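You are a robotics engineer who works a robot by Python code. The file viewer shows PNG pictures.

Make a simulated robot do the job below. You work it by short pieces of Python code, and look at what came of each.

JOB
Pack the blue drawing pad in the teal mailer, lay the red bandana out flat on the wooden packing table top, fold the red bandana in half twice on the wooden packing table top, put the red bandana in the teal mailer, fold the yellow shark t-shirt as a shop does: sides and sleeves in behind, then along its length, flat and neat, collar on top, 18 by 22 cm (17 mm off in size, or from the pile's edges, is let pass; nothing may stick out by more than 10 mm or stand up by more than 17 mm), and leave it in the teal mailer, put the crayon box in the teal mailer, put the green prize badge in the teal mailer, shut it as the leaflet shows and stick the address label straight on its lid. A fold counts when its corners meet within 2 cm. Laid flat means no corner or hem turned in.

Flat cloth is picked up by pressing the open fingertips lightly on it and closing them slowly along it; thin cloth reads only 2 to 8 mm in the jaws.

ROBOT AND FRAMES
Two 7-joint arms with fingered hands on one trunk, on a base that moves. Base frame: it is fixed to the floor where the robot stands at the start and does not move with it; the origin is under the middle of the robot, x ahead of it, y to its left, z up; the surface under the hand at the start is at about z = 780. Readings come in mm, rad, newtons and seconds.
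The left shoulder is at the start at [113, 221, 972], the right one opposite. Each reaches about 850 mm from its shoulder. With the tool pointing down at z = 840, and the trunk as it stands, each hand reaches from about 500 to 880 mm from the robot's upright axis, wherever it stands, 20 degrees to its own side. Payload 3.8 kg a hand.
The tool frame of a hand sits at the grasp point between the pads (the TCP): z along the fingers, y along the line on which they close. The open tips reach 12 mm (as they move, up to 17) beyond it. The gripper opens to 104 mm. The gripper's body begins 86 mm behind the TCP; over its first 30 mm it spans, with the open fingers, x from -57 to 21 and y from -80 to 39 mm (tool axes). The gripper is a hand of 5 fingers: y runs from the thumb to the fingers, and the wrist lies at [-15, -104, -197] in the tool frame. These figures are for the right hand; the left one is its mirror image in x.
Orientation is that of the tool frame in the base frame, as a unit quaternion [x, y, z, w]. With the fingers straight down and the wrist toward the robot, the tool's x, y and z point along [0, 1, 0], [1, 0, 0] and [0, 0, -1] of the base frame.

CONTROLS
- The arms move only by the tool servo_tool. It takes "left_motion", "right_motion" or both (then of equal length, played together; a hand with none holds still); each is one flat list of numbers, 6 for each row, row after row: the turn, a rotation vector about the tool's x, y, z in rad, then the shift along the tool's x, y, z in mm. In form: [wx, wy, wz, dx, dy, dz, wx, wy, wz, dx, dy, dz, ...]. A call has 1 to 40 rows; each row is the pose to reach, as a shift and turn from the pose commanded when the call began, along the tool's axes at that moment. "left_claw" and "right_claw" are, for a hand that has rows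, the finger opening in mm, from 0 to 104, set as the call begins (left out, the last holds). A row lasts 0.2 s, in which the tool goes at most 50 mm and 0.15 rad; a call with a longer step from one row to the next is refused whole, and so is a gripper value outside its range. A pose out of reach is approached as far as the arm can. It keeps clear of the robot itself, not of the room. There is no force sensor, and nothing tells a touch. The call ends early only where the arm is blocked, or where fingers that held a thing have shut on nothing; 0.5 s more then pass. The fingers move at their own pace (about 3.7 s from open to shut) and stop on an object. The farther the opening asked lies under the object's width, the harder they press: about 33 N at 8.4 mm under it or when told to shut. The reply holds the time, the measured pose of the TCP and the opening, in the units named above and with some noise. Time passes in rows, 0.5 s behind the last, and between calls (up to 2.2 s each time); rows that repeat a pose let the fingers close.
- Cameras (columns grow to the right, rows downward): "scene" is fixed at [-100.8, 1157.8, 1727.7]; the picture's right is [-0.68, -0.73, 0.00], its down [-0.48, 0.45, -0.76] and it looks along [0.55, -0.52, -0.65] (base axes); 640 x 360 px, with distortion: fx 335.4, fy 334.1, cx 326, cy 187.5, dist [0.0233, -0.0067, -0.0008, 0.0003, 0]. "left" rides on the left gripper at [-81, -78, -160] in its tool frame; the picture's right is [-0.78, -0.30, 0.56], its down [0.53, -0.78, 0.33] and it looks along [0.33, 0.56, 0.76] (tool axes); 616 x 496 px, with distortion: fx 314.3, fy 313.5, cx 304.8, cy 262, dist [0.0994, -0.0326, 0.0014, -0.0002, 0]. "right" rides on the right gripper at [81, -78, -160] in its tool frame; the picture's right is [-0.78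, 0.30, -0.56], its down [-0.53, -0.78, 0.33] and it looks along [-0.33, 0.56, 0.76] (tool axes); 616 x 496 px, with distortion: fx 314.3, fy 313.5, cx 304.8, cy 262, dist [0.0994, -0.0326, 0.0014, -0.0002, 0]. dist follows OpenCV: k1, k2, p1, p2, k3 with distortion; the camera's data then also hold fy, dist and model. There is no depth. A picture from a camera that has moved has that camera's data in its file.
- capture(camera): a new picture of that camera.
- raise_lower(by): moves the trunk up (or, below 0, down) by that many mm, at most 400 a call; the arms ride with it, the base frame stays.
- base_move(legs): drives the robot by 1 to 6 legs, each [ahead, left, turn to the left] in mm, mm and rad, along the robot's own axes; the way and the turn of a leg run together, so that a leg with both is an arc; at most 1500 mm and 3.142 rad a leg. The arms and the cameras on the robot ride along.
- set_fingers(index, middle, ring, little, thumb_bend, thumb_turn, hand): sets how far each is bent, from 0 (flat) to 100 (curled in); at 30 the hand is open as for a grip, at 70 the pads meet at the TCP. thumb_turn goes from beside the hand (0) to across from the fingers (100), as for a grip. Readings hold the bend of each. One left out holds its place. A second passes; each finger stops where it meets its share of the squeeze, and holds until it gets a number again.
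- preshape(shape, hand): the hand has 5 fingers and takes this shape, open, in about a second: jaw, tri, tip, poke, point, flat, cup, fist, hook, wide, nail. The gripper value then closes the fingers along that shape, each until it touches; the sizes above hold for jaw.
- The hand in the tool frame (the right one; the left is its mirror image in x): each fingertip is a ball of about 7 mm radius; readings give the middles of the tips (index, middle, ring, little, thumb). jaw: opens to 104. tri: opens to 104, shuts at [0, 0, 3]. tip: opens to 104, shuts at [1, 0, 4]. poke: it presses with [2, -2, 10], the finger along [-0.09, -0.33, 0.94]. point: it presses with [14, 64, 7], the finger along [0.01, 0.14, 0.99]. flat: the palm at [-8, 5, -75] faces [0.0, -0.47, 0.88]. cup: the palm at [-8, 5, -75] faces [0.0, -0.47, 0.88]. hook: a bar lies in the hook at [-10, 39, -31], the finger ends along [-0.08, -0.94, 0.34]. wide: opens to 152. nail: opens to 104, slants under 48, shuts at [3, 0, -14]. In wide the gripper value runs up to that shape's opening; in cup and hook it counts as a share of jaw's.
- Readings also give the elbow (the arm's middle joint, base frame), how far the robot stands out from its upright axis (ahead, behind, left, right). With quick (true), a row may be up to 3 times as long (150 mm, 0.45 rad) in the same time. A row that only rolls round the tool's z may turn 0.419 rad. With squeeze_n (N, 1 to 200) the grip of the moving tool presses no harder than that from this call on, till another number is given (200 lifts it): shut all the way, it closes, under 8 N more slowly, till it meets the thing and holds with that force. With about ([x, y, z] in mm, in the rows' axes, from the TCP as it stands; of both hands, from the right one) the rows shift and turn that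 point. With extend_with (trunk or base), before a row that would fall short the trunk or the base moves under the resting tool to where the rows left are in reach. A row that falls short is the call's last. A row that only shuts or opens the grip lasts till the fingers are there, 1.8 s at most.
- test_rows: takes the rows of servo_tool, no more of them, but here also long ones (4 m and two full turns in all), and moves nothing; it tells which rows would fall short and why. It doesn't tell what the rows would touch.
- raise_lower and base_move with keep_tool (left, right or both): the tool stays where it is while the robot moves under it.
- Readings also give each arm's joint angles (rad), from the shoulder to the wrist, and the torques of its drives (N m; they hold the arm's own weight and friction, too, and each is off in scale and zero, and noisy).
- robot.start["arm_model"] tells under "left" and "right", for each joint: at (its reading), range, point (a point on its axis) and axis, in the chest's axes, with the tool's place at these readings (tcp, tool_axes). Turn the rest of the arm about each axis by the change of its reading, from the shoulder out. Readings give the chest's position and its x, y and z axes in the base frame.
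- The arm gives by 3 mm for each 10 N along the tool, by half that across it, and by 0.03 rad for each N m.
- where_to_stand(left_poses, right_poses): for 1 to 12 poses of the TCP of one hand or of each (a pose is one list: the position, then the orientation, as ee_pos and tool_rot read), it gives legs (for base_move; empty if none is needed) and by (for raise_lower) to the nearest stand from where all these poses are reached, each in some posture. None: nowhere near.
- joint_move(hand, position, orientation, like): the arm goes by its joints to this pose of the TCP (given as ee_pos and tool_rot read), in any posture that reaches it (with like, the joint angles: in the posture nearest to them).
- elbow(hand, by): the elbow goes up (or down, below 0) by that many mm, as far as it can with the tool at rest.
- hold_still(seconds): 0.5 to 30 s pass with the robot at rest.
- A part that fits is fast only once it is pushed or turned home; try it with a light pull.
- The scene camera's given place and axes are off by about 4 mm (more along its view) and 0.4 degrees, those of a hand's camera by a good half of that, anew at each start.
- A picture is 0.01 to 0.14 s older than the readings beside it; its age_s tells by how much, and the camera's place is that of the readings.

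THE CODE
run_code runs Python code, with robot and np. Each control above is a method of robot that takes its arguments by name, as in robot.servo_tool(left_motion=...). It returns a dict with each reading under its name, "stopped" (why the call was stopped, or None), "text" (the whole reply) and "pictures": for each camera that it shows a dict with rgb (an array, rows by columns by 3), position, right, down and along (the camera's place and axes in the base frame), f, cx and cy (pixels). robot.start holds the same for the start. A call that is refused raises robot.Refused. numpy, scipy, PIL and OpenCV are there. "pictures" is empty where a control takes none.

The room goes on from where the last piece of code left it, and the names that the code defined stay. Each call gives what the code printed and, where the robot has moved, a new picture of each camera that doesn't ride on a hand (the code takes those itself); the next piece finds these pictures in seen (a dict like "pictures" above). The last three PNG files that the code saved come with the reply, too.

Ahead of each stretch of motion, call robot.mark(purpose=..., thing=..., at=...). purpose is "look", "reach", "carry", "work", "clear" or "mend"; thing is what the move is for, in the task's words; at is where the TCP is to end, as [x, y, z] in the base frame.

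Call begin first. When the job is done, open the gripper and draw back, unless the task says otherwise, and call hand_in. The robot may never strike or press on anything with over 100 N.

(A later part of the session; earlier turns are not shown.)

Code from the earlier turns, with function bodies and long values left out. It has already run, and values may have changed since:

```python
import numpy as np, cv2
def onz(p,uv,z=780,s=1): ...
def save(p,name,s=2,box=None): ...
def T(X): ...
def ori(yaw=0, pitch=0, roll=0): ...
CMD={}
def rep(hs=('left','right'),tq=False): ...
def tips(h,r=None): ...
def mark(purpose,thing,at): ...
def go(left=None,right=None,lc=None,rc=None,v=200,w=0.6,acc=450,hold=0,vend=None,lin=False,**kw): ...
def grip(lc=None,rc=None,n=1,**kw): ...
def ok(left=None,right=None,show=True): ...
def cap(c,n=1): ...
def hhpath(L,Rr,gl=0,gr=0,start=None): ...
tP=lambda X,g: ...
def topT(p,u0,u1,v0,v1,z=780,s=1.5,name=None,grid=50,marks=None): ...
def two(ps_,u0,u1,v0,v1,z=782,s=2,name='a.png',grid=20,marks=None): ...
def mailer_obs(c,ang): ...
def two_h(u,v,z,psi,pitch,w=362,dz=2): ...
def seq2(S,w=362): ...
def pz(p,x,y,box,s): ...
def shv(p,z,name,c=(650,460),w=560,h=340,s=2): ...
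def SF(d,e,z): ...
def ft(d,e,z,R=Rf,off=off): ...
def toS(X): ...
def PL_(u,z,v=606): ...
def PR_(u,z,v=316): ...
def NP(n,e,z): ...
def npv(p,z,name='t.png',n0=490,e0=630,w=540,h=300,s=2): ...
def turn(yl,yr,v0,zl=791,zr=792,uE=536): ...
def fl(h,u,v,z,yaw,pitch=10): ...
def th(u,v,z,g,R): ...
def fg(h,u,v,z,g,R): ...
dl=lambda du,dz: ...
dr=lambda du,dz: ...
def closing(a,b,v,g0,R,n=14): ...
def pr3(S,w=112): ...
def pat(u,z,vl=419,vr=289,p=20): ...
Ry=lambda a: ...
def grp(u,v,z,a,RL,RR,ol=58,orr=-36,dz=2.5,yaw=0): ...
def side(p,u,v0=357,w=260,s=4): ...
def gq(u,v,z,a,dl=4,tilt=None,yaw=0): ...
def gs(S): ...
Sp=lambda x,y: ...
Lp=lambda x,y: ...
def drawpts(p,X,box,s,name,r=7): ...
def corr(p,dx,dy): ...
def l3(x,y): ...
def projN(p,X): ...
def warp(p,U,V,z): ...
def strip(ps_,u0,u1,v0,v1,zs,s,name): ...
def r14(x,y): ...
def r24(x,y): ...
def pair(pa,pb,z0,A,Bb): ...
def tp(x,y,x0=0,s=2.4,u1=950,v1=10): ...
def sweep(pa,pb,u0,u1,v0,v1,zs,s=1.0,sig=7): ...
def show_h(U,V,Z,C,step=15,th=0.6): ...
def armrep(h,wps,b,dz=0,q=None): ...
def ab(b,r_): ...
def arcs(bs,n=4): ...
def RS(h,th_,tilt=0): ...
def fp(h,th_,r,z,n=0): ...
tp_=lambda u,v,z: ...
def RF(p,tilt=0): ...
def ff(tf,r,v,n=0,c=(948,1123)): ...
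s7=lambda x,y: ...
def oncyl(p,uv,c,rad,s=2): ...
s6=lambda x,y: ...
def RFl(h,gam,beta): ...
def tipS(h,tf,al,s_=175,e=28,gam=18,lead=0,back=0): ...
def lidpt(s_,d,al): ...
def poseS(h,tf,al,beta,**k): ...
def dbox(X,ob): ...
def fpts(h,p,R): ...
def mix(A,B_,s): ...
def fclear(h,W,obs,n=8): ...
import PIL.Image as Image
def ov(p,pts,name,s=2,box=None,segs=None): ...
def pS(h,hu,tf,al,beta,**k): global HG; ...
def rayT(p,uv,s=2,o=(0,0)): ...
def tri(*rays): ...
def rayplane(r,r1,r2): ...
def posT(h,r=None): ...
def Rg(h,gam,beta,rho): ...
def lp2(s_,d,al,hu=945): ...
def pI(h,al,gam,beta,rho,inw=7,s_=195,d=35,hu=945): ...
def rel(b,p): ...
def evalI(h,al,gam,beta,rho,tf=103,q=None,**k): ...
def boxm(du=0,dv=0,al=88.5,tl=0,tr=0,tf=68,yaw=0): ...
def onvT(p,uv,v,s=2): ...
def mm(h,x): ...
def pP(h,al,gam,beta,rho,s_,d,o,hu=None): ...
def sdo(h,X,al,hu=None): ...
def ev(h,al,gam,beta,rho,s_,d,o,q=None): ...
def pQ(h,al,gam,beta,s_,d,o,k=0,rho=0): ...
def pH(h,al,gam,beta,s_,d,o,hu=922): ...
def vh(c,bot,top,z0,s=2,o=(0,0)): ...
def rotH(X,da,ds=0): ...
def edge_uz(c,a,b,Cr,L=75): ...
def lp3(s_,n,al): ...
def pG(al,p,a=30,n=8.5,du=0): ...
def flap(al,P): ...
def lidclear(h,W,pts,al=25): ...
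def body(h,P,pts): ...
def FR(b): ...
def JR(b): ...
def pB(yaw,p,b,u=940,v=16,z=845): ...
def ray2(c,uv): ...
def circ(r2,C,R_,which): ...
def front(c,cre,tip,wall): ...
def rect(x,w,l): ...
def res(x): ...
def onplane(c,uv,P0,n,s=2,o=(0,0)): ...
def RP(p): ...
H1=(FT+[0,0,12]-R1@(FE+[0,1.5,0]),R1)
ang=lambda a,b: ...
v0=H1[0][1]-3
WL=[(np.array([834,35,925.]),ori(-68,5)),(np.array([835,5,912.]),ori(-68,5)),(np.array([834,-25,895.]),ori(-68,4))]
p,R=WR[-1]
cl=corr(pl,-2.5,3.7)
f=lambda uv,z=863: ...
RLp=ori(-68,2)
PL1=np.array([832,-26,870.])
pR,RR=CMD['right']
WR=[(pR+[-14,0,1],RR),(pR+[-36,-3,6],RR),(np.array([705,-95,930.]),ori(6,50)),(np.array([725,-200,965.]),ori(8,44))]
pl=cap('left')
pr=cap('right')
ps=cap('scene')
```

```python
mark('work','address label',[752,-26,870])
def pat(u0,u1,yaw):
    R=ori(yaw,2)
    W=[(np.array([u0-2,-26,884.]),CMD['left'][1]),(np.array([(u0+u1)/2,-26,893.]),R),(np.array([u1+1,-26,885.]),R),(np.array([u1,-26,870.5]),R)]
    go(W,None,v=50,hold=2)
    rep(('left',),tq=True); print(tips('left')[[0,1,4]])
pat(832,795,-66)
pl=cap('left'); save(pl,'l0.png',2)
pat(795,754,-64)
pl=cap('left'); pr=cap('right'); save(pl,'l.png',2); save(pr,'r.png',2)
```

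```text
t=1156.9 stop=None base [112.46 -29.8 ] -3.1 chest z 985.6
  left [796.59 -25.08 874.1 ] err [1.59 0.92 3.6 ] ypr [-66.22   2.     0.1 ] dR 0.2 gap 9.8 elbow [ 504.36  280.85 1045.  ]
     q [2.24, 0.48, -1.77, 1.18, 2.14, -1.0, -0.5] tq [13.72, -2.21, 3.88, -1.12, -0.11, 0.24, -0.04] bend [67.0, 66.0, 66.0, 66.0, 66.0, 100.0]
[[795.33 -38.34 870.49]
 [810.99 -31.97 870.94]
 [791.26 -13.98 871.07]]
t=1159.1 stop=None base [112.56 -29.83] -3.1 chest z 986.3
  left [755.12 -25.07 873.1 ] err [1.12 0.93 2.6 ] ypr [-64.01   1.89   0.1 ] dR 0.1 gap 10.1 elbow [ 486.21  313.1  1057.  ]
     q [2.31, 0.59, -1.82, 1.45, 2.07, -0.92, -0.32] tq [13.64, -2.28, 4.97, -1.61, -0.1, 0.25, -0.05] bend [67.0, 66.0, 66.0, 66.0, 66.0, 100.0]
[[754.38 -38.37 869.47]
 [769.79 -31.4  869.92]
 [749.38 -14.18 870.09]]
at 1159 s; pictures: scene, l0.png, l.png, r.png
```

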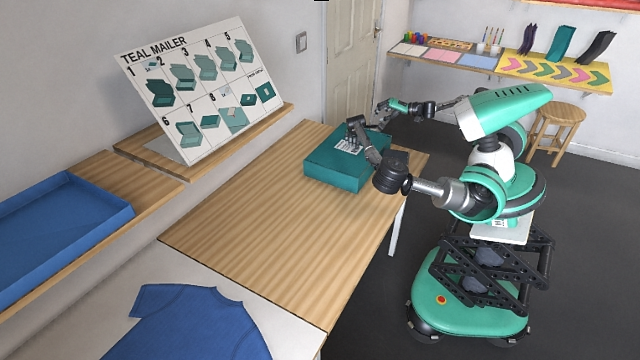

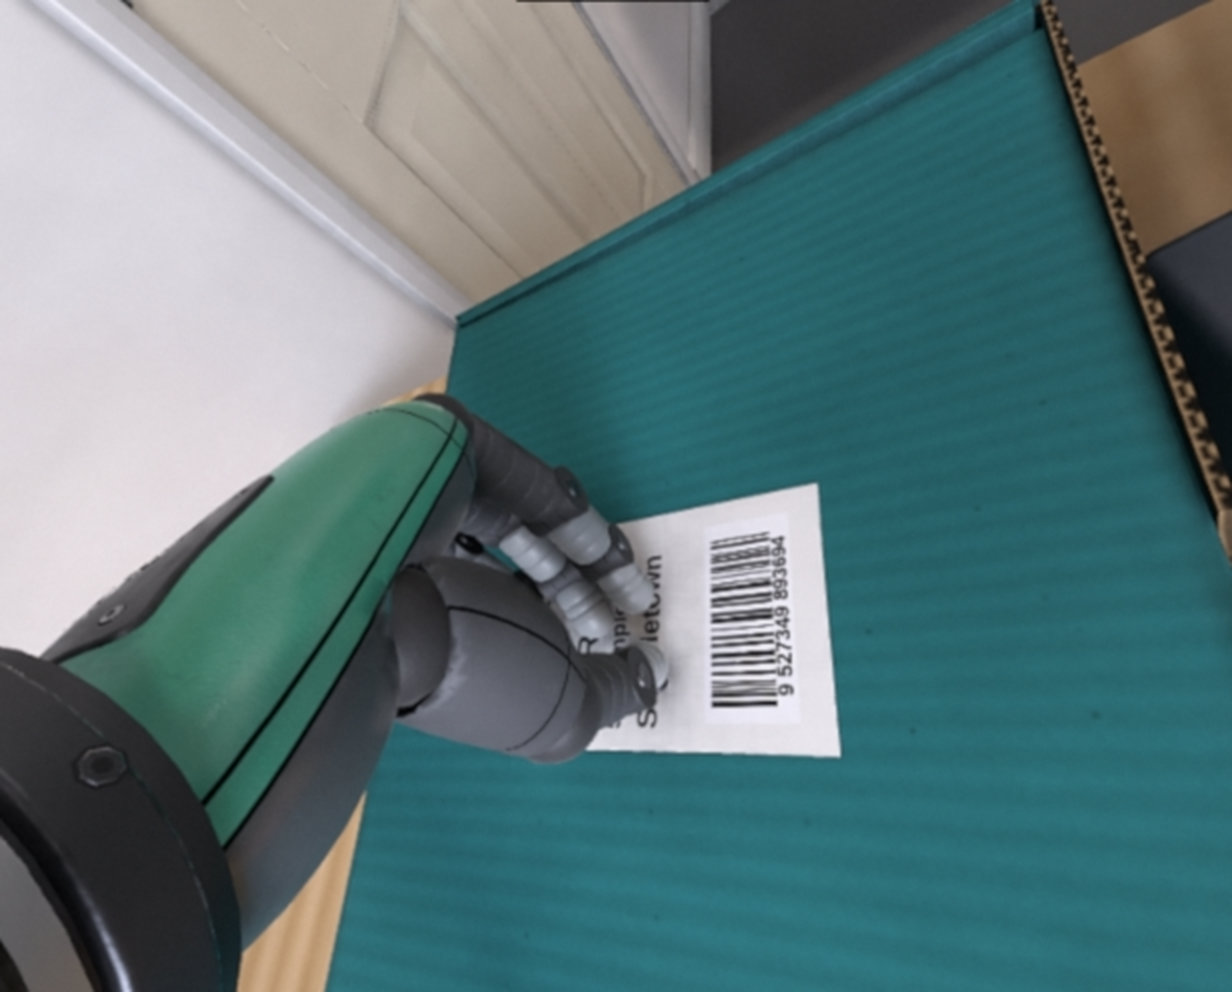

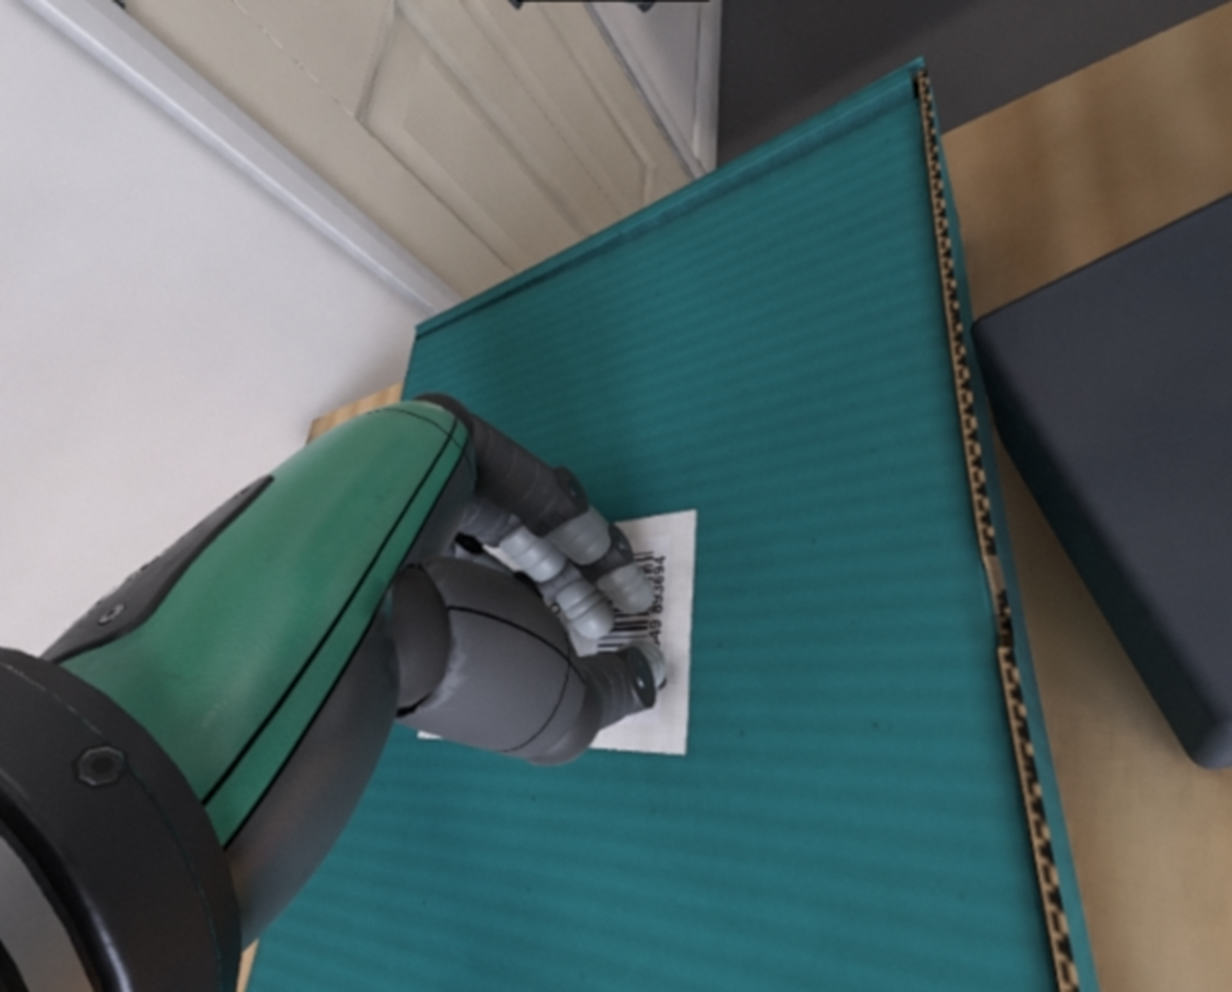

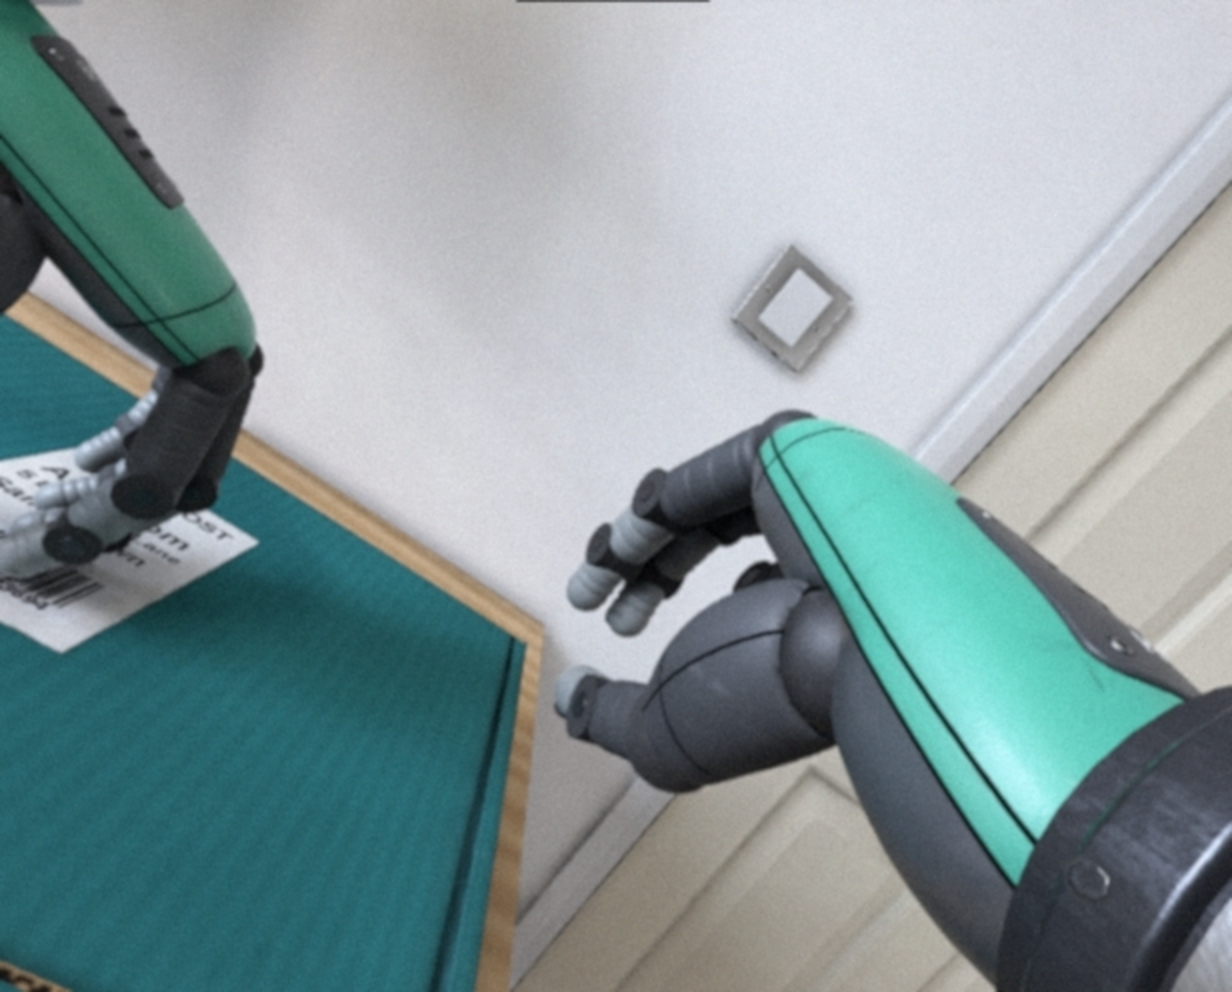

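```python
pL,RL=CMD['left']
go([(pL+[0,0,-2.5],RL)],None,v=20,hold=2)
rep(('left',),tq=True)
WL=[(pL+[0,2,30],RL),(np.array([735,50,960.]),ori(-52,10))]
mark('clear','address label',WL[-1][0])
go(WL[:1],None,v=80)
go(WL[1:],None,lc=104,v=110,w=0.5)
rep()
pl=cap('left'); pr=cap('right'); ps=cap('scene'); save(ps,'s.png',8,(285,90,435,210)); save(pl,'l.png',2); save(pr,'r.png',2)
```

```text
t=1160.2 stop=None base [112.56 -29.83] -3.1 chest z 986.2
  left [755.19 -25.51 872.8 ] err [1.19 0.49 4.8 ] ypr [-64.01   1.94   0.21] dR 0.2 gap 11.3 elbow [ 487.2   312.57 1057.  ]
     q [2.31, 0.59, -1.82, 1.45, 2.06, -0.92, -0.31] tq [11.26, -2.12, 3.57, -0.44, -0.12, 0.09, -0.03] bend [67.0, 66.0, 66.0, 66.0, 65.0, 100.0]
t=1162.8 stop=None base [112.53 -29.93] -3.1 chest z 985.8
  left [736.6   50.75 958.8 ] err [ 1.6   0.75 -1.2 ] ypr [-52.06  10.16  -0.17] dR 0.2 gap 97.9 elbow [ 424.58  386.41 1073.  ]
  right [ 728.42 -199.19  962.6 ] err [ 3.42  0.81 -2.4 ] ypr [ 7.85 44.15  0.22] dR 0.3 gap 16.0 elbow [ 341.75 -518.45  998.2 ]
at 1164 s; pictures: scene, s.png, l.png, r.png
```

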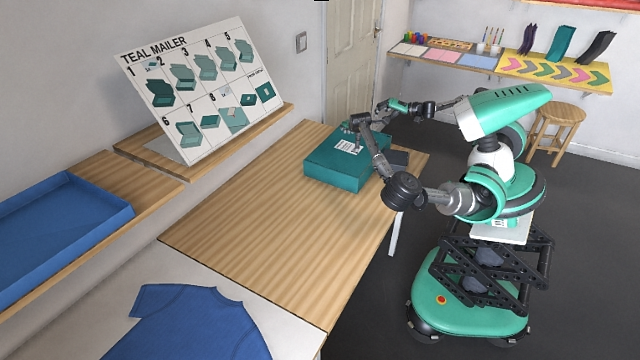

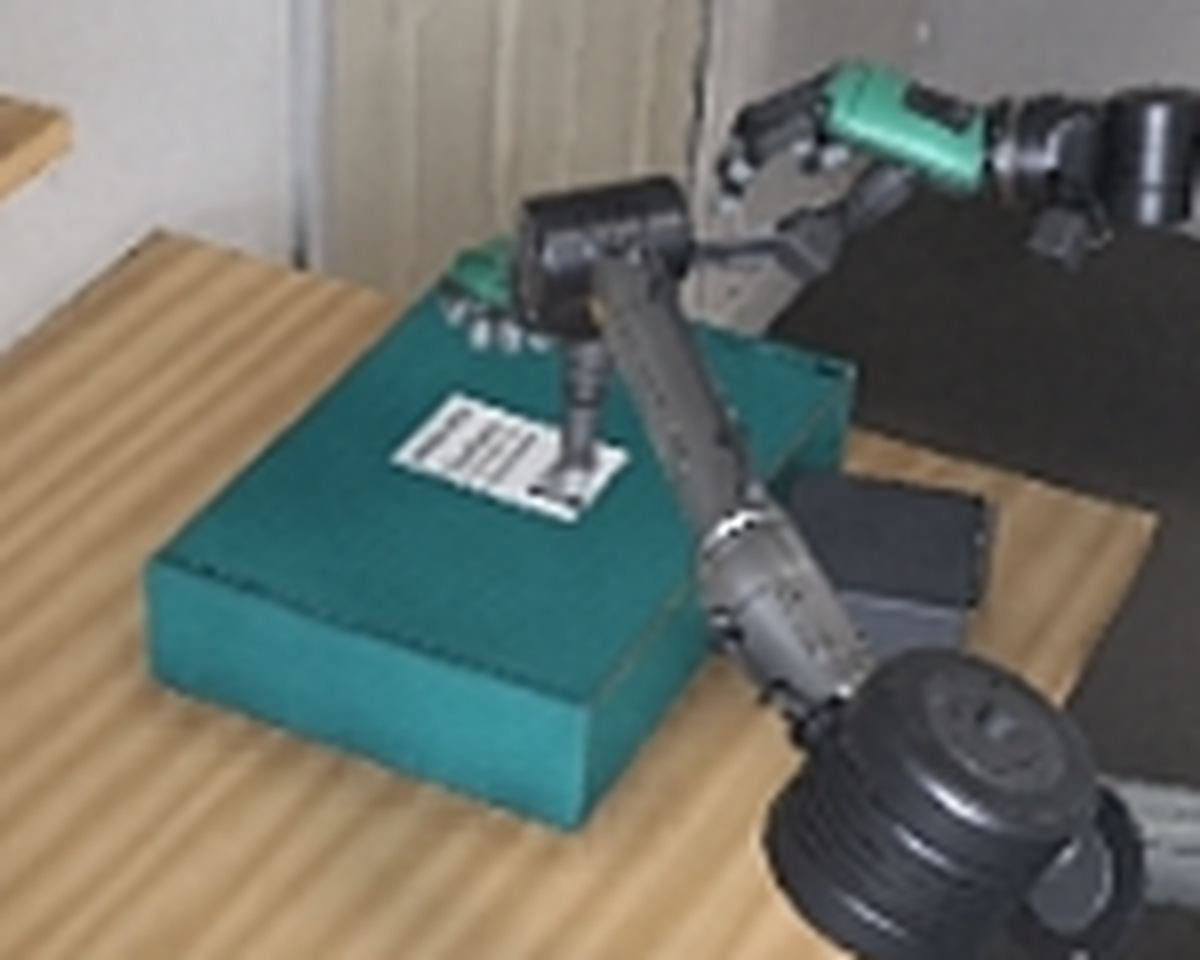

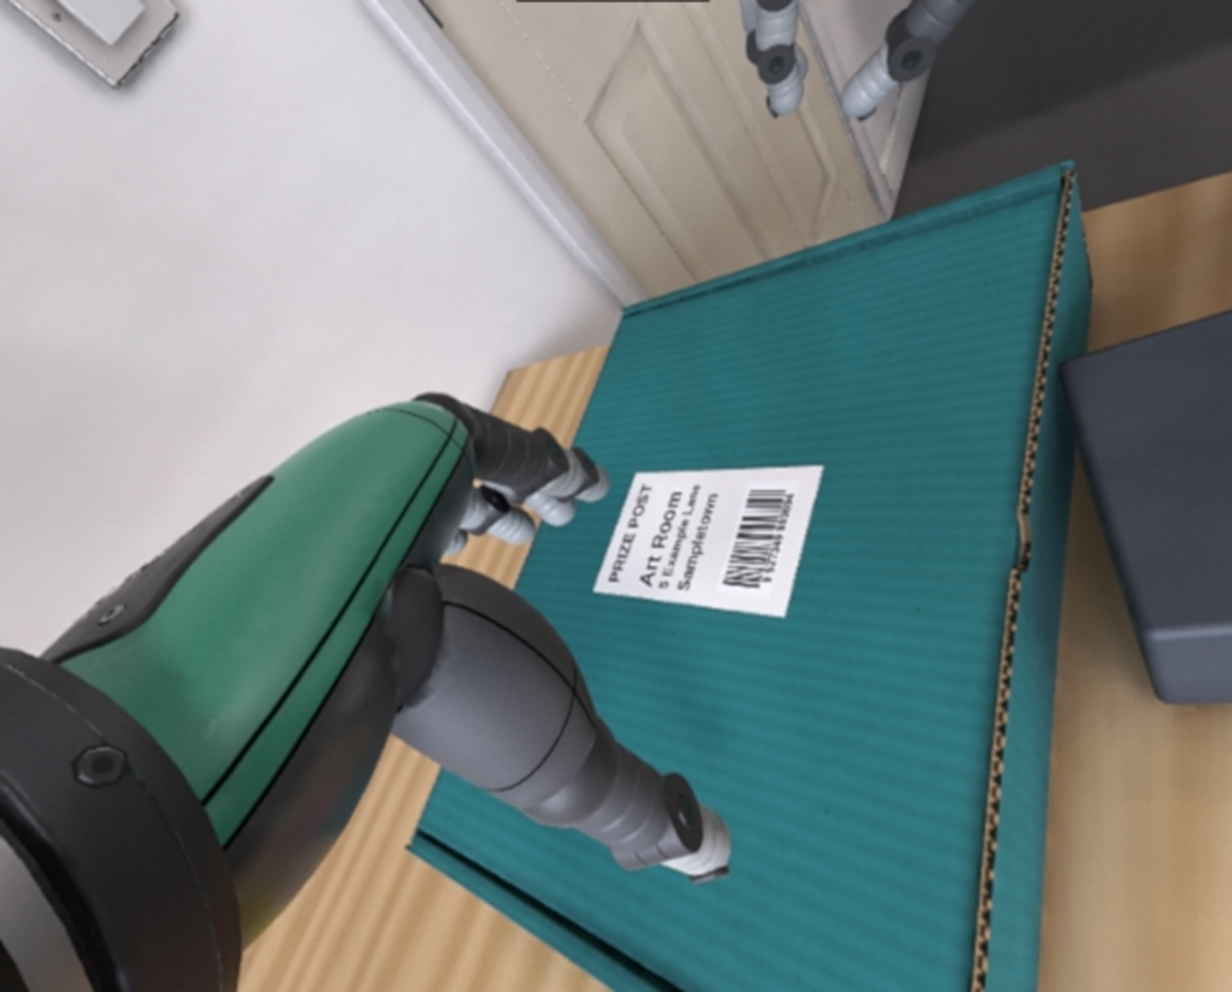

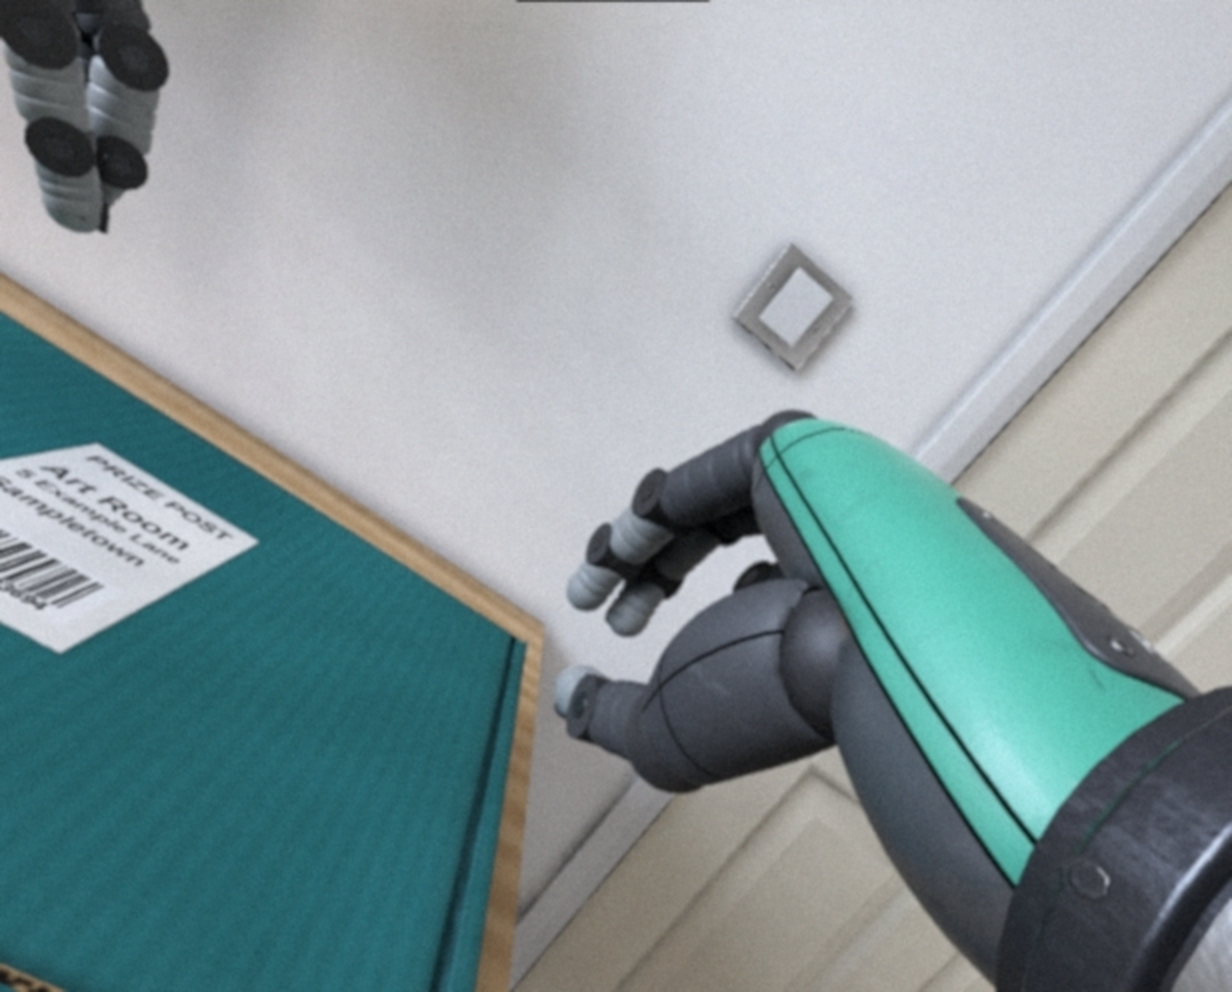

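```python
cl=corr(pl,-2.5,3.7)
topT(cl,620,960,-250,180,z=862,s=2.6,name='a.png',grid=50)
f=lambda uv,z=862: np.round(T(onz(cl,uv,z,2))[:2],1)
print('label',f((594,591)),f((635,473)),f((823,465)),f((784,617)))
print('box',f((624,309)),f((1073,160),860),f((407,848)),f((978,990),860))
s0=robot.start['pictures']['scene']['rgb']
im0=Image.fromarray(np.array(s0,np.uint8)).crop((285,90,435,210)).resize((1200,960),Image.BICUBIC); im0.save('s0.png')
save(ps,'s.png',8,(285,90,435,210))
```

```text
label [855.4   0.9] [856.8 -77.1] [739.5 -74.2] [739.8   3.2]
box [ 928.4 -226. ] [ 662.2 -231.3] [923.4 156.9] [658.8 104.6]
at 1164 s; pictures: a.png, s0.png, s.png
```

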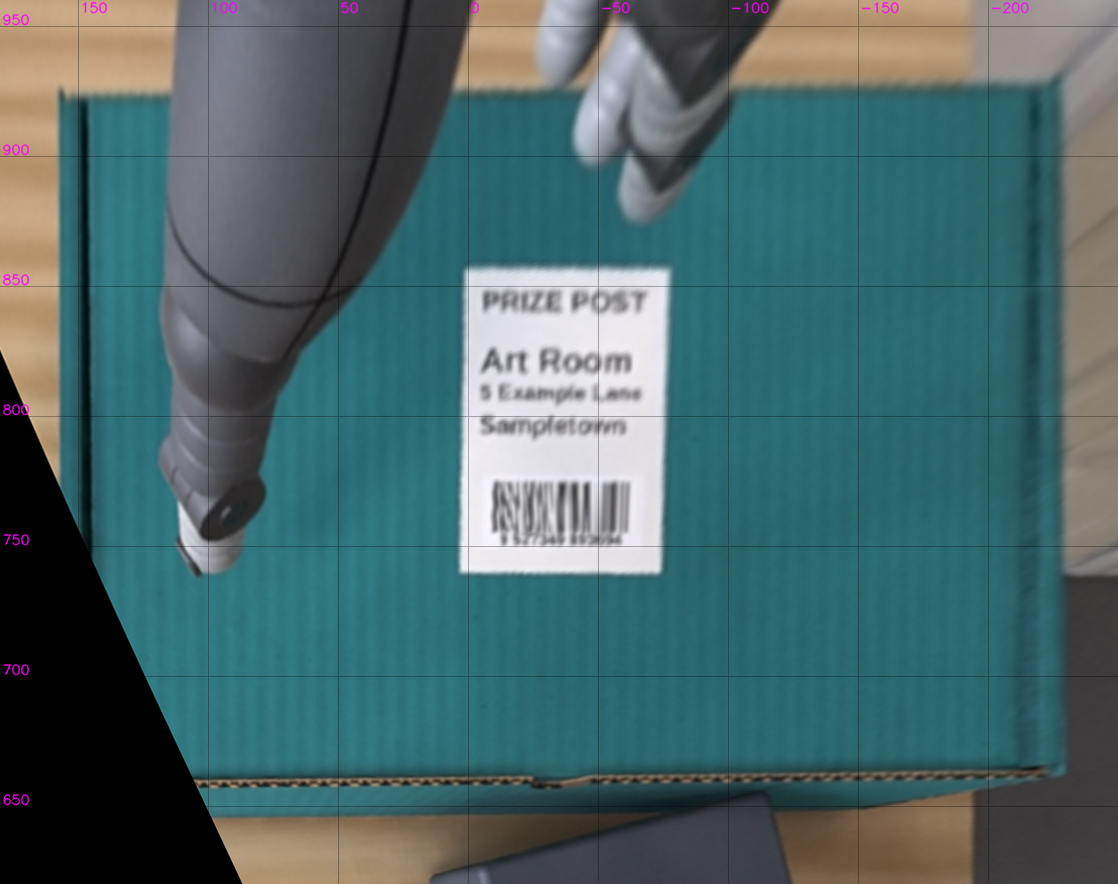

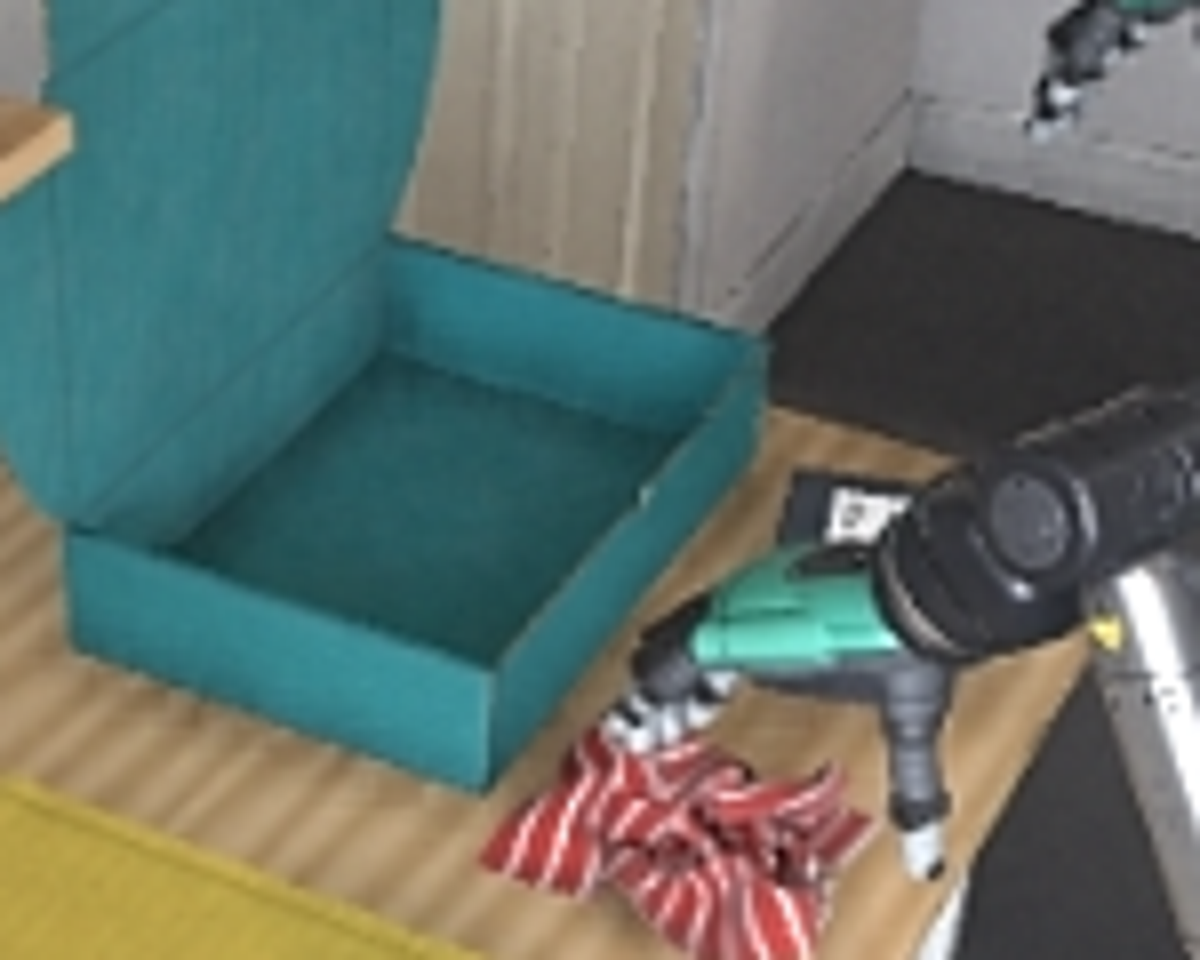

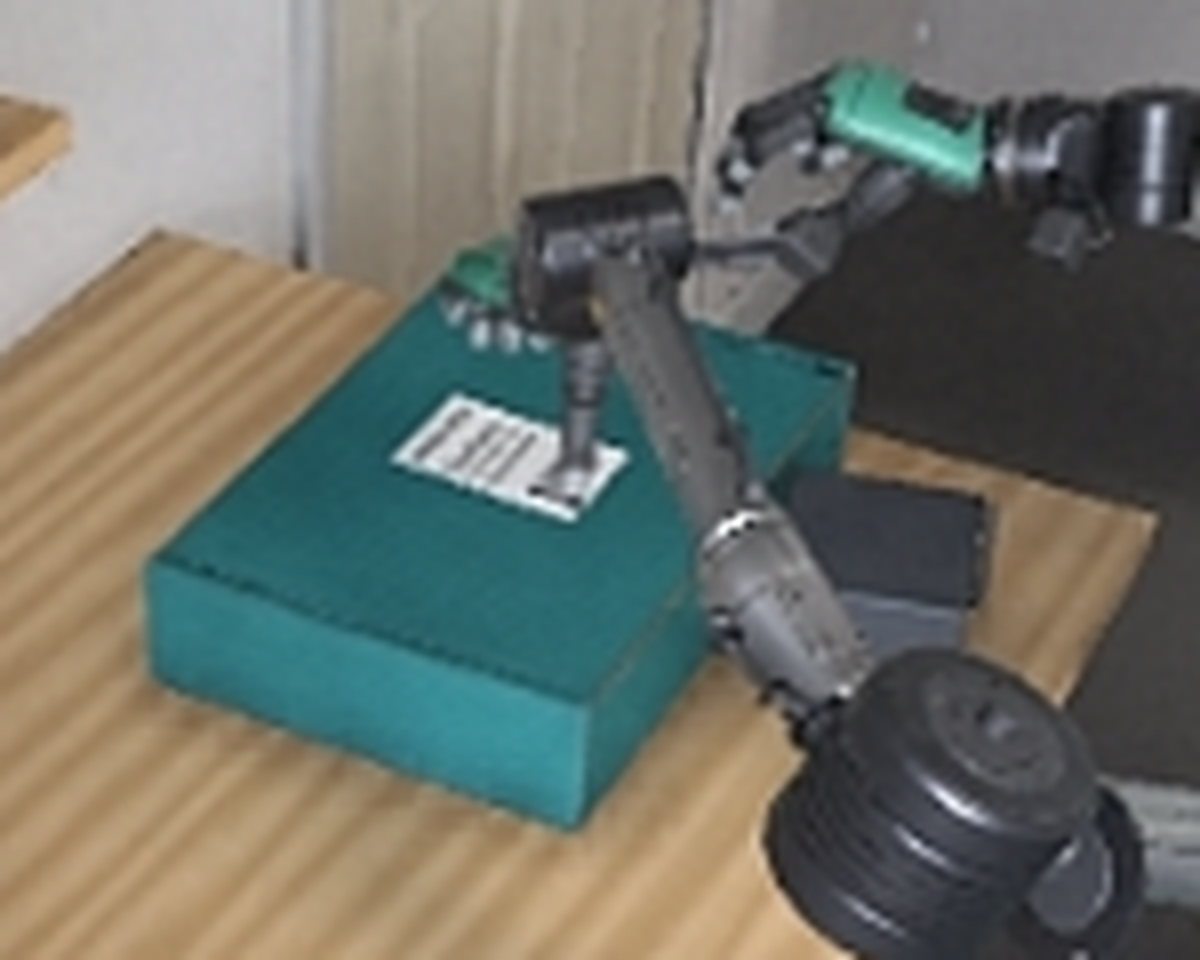

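```python
sc=lambda x,y: np.round(T(onz(ps,(285+x/8,90+y/8),860,1))[:2])
print('start',sc(492,670),sc(768,340),sc(62,528),' now',sc(585,708),sc(855,368),sc(145,568))
print('disp',f((1060,365),850),f((1143,630),850))
TH=np.array([0,-60,2.]); Rp=ori(-25,20)
def pT(u,v,z): return (np.array([u,v,z],float)-Rp@TH,Rp)
WL=[pT(652,-8,905),pT(648,-17,872),pT(648.5,-18,853)]
WR=[(np.array([718,-250,980.]),ori(5,42)),(np.array([705,-290,990.]),ori(2,40)),(np.array([700,-305,995.]),ori(0,40))]
print(hhpath(WL,WR,104,60)); ok(WL+[pT(702,-18,853)],None); ok(None,WR)
print(tips('left')); p,R=posT('left'); print(np.round((tips('left')-p)@R,1))
```

```text
start [715. 142.] [ 713. -229.] [979. 145.]  now [659. 147.] [ 656. -225.] [919. 154.]
disp [ 657.5 -123.4] [627.7 -11.3]
(80.7, (0, 0))
[[767.26   1.7  966.59]
 [781.74  10.92 964.8 ]
 [794.35  22.09 968.92]
 [803.34  35.05 987.14]
 [699.86  96.85 946.41]]
[[ -6.   58.    2.5]
 [ 11.1  59.3   4.5]
 [ 27.9  59.    0.2]
 [ 42.9  57.6 -18.6]
 [ -0.6 -60.2   1.8]]
at 1166 s; pictures: scene
```

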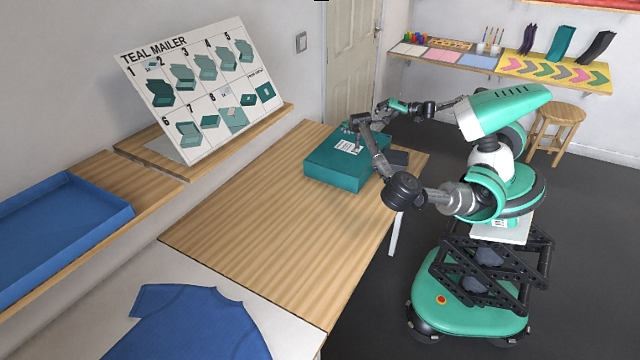

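```python
WL=[pT(650,-8,905),pT(646.5,-17,875),pT(646.5,-18,853)]
mark('mend','teal mailer',pT(703,-18,853)[0])
go(WL,WR,rc=104,v=100,w=0.5)
rep(('left',),tq=True)
go([pT(703,-18,853)],None,v=35)
rep(('left',),tq=True)
pl=cap('left'); ps=cap('scene'); save(ps,'s.png',8,(285,90,435,210)); save(pl,'l.png',2)
```

```text
Traceback (most recent call last):
  File "code472", line 4, in <module>
    rep(('left',),tq=True)
    ~~~^^^^^^^^^^^^^^^^^^^
TypeError: type numpy.ndarray doesn't define __round__ method
at 1170 s; pictures: scene
```

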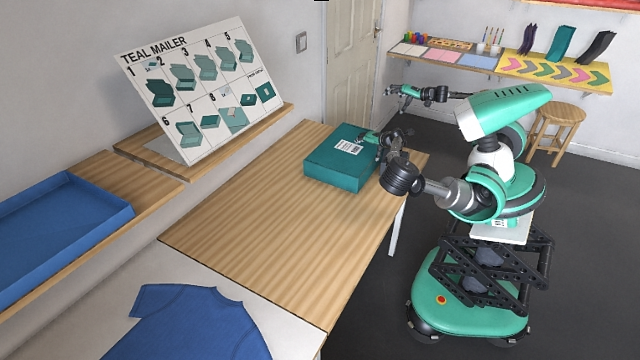

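```python
THB=np.array([0,-60,2.]); TH=np.radians(17.7)
def pT(u,v,z): return (np.array([u,v,z],float)-Rp@THB,Rp)
rep(tq=True); print(tips('left'))
pl=cap('left'); save(pl,'l.png',2)
```

```text
t=1169.4 stop=None base [112.53 -29.93] -3.1 chest z 985.7
  left [698.78 -40.78 874.6 ] err [ 1.8   0.76 -0.8 ] ypr [-25.19  19.74  -0.01] dR 0.3 gap 97.9 elbow [ 448.68  347.12 1092.9 ]
     q [2.53, 0.72, -2.0, 2.13, 0.92, -0.87, 1.38] tq [13.21, -1.2, 6.76, -2.7, -0.87, 0.24, 0.04] bend [30.0, 30.0, 30.0, 31.0, 35.0, 97.0]
  right [ 701.9  -303.99  993.8 ] err [ 1.9   1.01 -1.2 ] ypr [-0.12 40.01  0.01] dR 0.1 gap 98.1 elbow [ 269.43 -543.76  992.9 ]
     q [2.21, 1.42, -1.48, 2.31, 0.73, -0.98, 1.11] tq [8.16, -1.64, 7.56, -0.91, -0.78, 0.61, 0.05] bend [30.0, 30.0, 95.0, 96.0, 34.0, 97.0]
[[746.39 -69.8  891.84]
 [755.39 -55.14 890.39]
 [760.97 -39.19 894.33]
 [760.42 -22.35 911.55]
 [647.8  -17.47 852.57]]
at 1172 s; pictures: l.png
```

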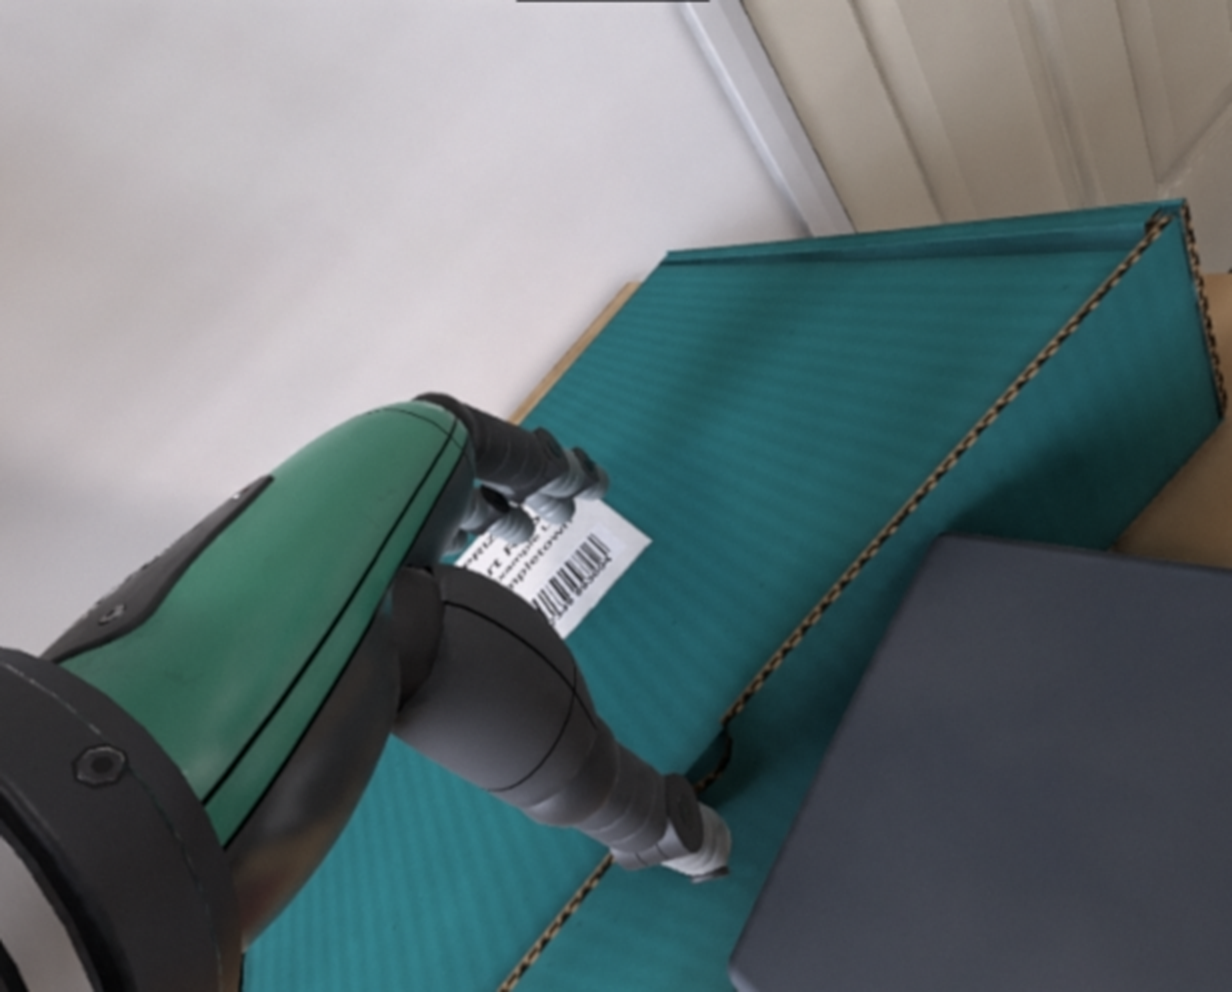

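```python
mark('mend','teal mailer',pT(702,-18,853)[0])
go([pT(702,-18,853)],None,v=35)
rep(('left',),tq=True)
WL=[pT(692,-16,872),pT(675,10,925),(np.array([680,130,1000.]),ori(-25,25))]
ok(WL,None)
mark('clear','teal mailer',WL[-1][0])
go(WL,None,v=130,w=0.5)
rep()
pl=cap('left'); pr=cap('right'); ps=cap('scene'); save(ps,'s.png',8,(285,90,435,210)); save(pl,'l.png',2); save(pr,'r.png',2)
```

```text
t=1174.1 stop=None base [112.56 -29.83] -3.1 chest z 985.6
  left [754.04 -41.62 874.2 ] err [ 1.56 -0.08 -1.2 ] ypr [-25.18  19.65   0.06] dR 0.4 gap 96.6 elbow [ 463.1   329.82 1089.1 ]
     q [2.49, 0.65, -2.02, 1.92, 0.98, -0.76, 1.27] tq [14.66, -1.16, 7.12, -3.15, -1.02, 0.19, 0.02] bend [30.0, 30.0, 30.0, 31.0, 36.0, 97.0]
t=1177.1 stop=None base [112.53 -29.93] -3.1 chest z 985.4
  left [681.66 130.53 999.1 ] err [ 1.66  0.53 -0.9 ] ypr [-25.06  25.21   0.15] dR 0.3 gap 102.8 elbow [ 328.3   459.02 1024.9 ]
  right [ 702.22 -304.3   993.8 ] err [ 2.22  0.7  -1.2 ] ypr [-0.12 40.01  0.01] dR 0.1 gap 98.1 elbow [ 269.43 -543.76  992.9 ]
at 1177 s; pictures: scene, s.png, l.png, r.png
```

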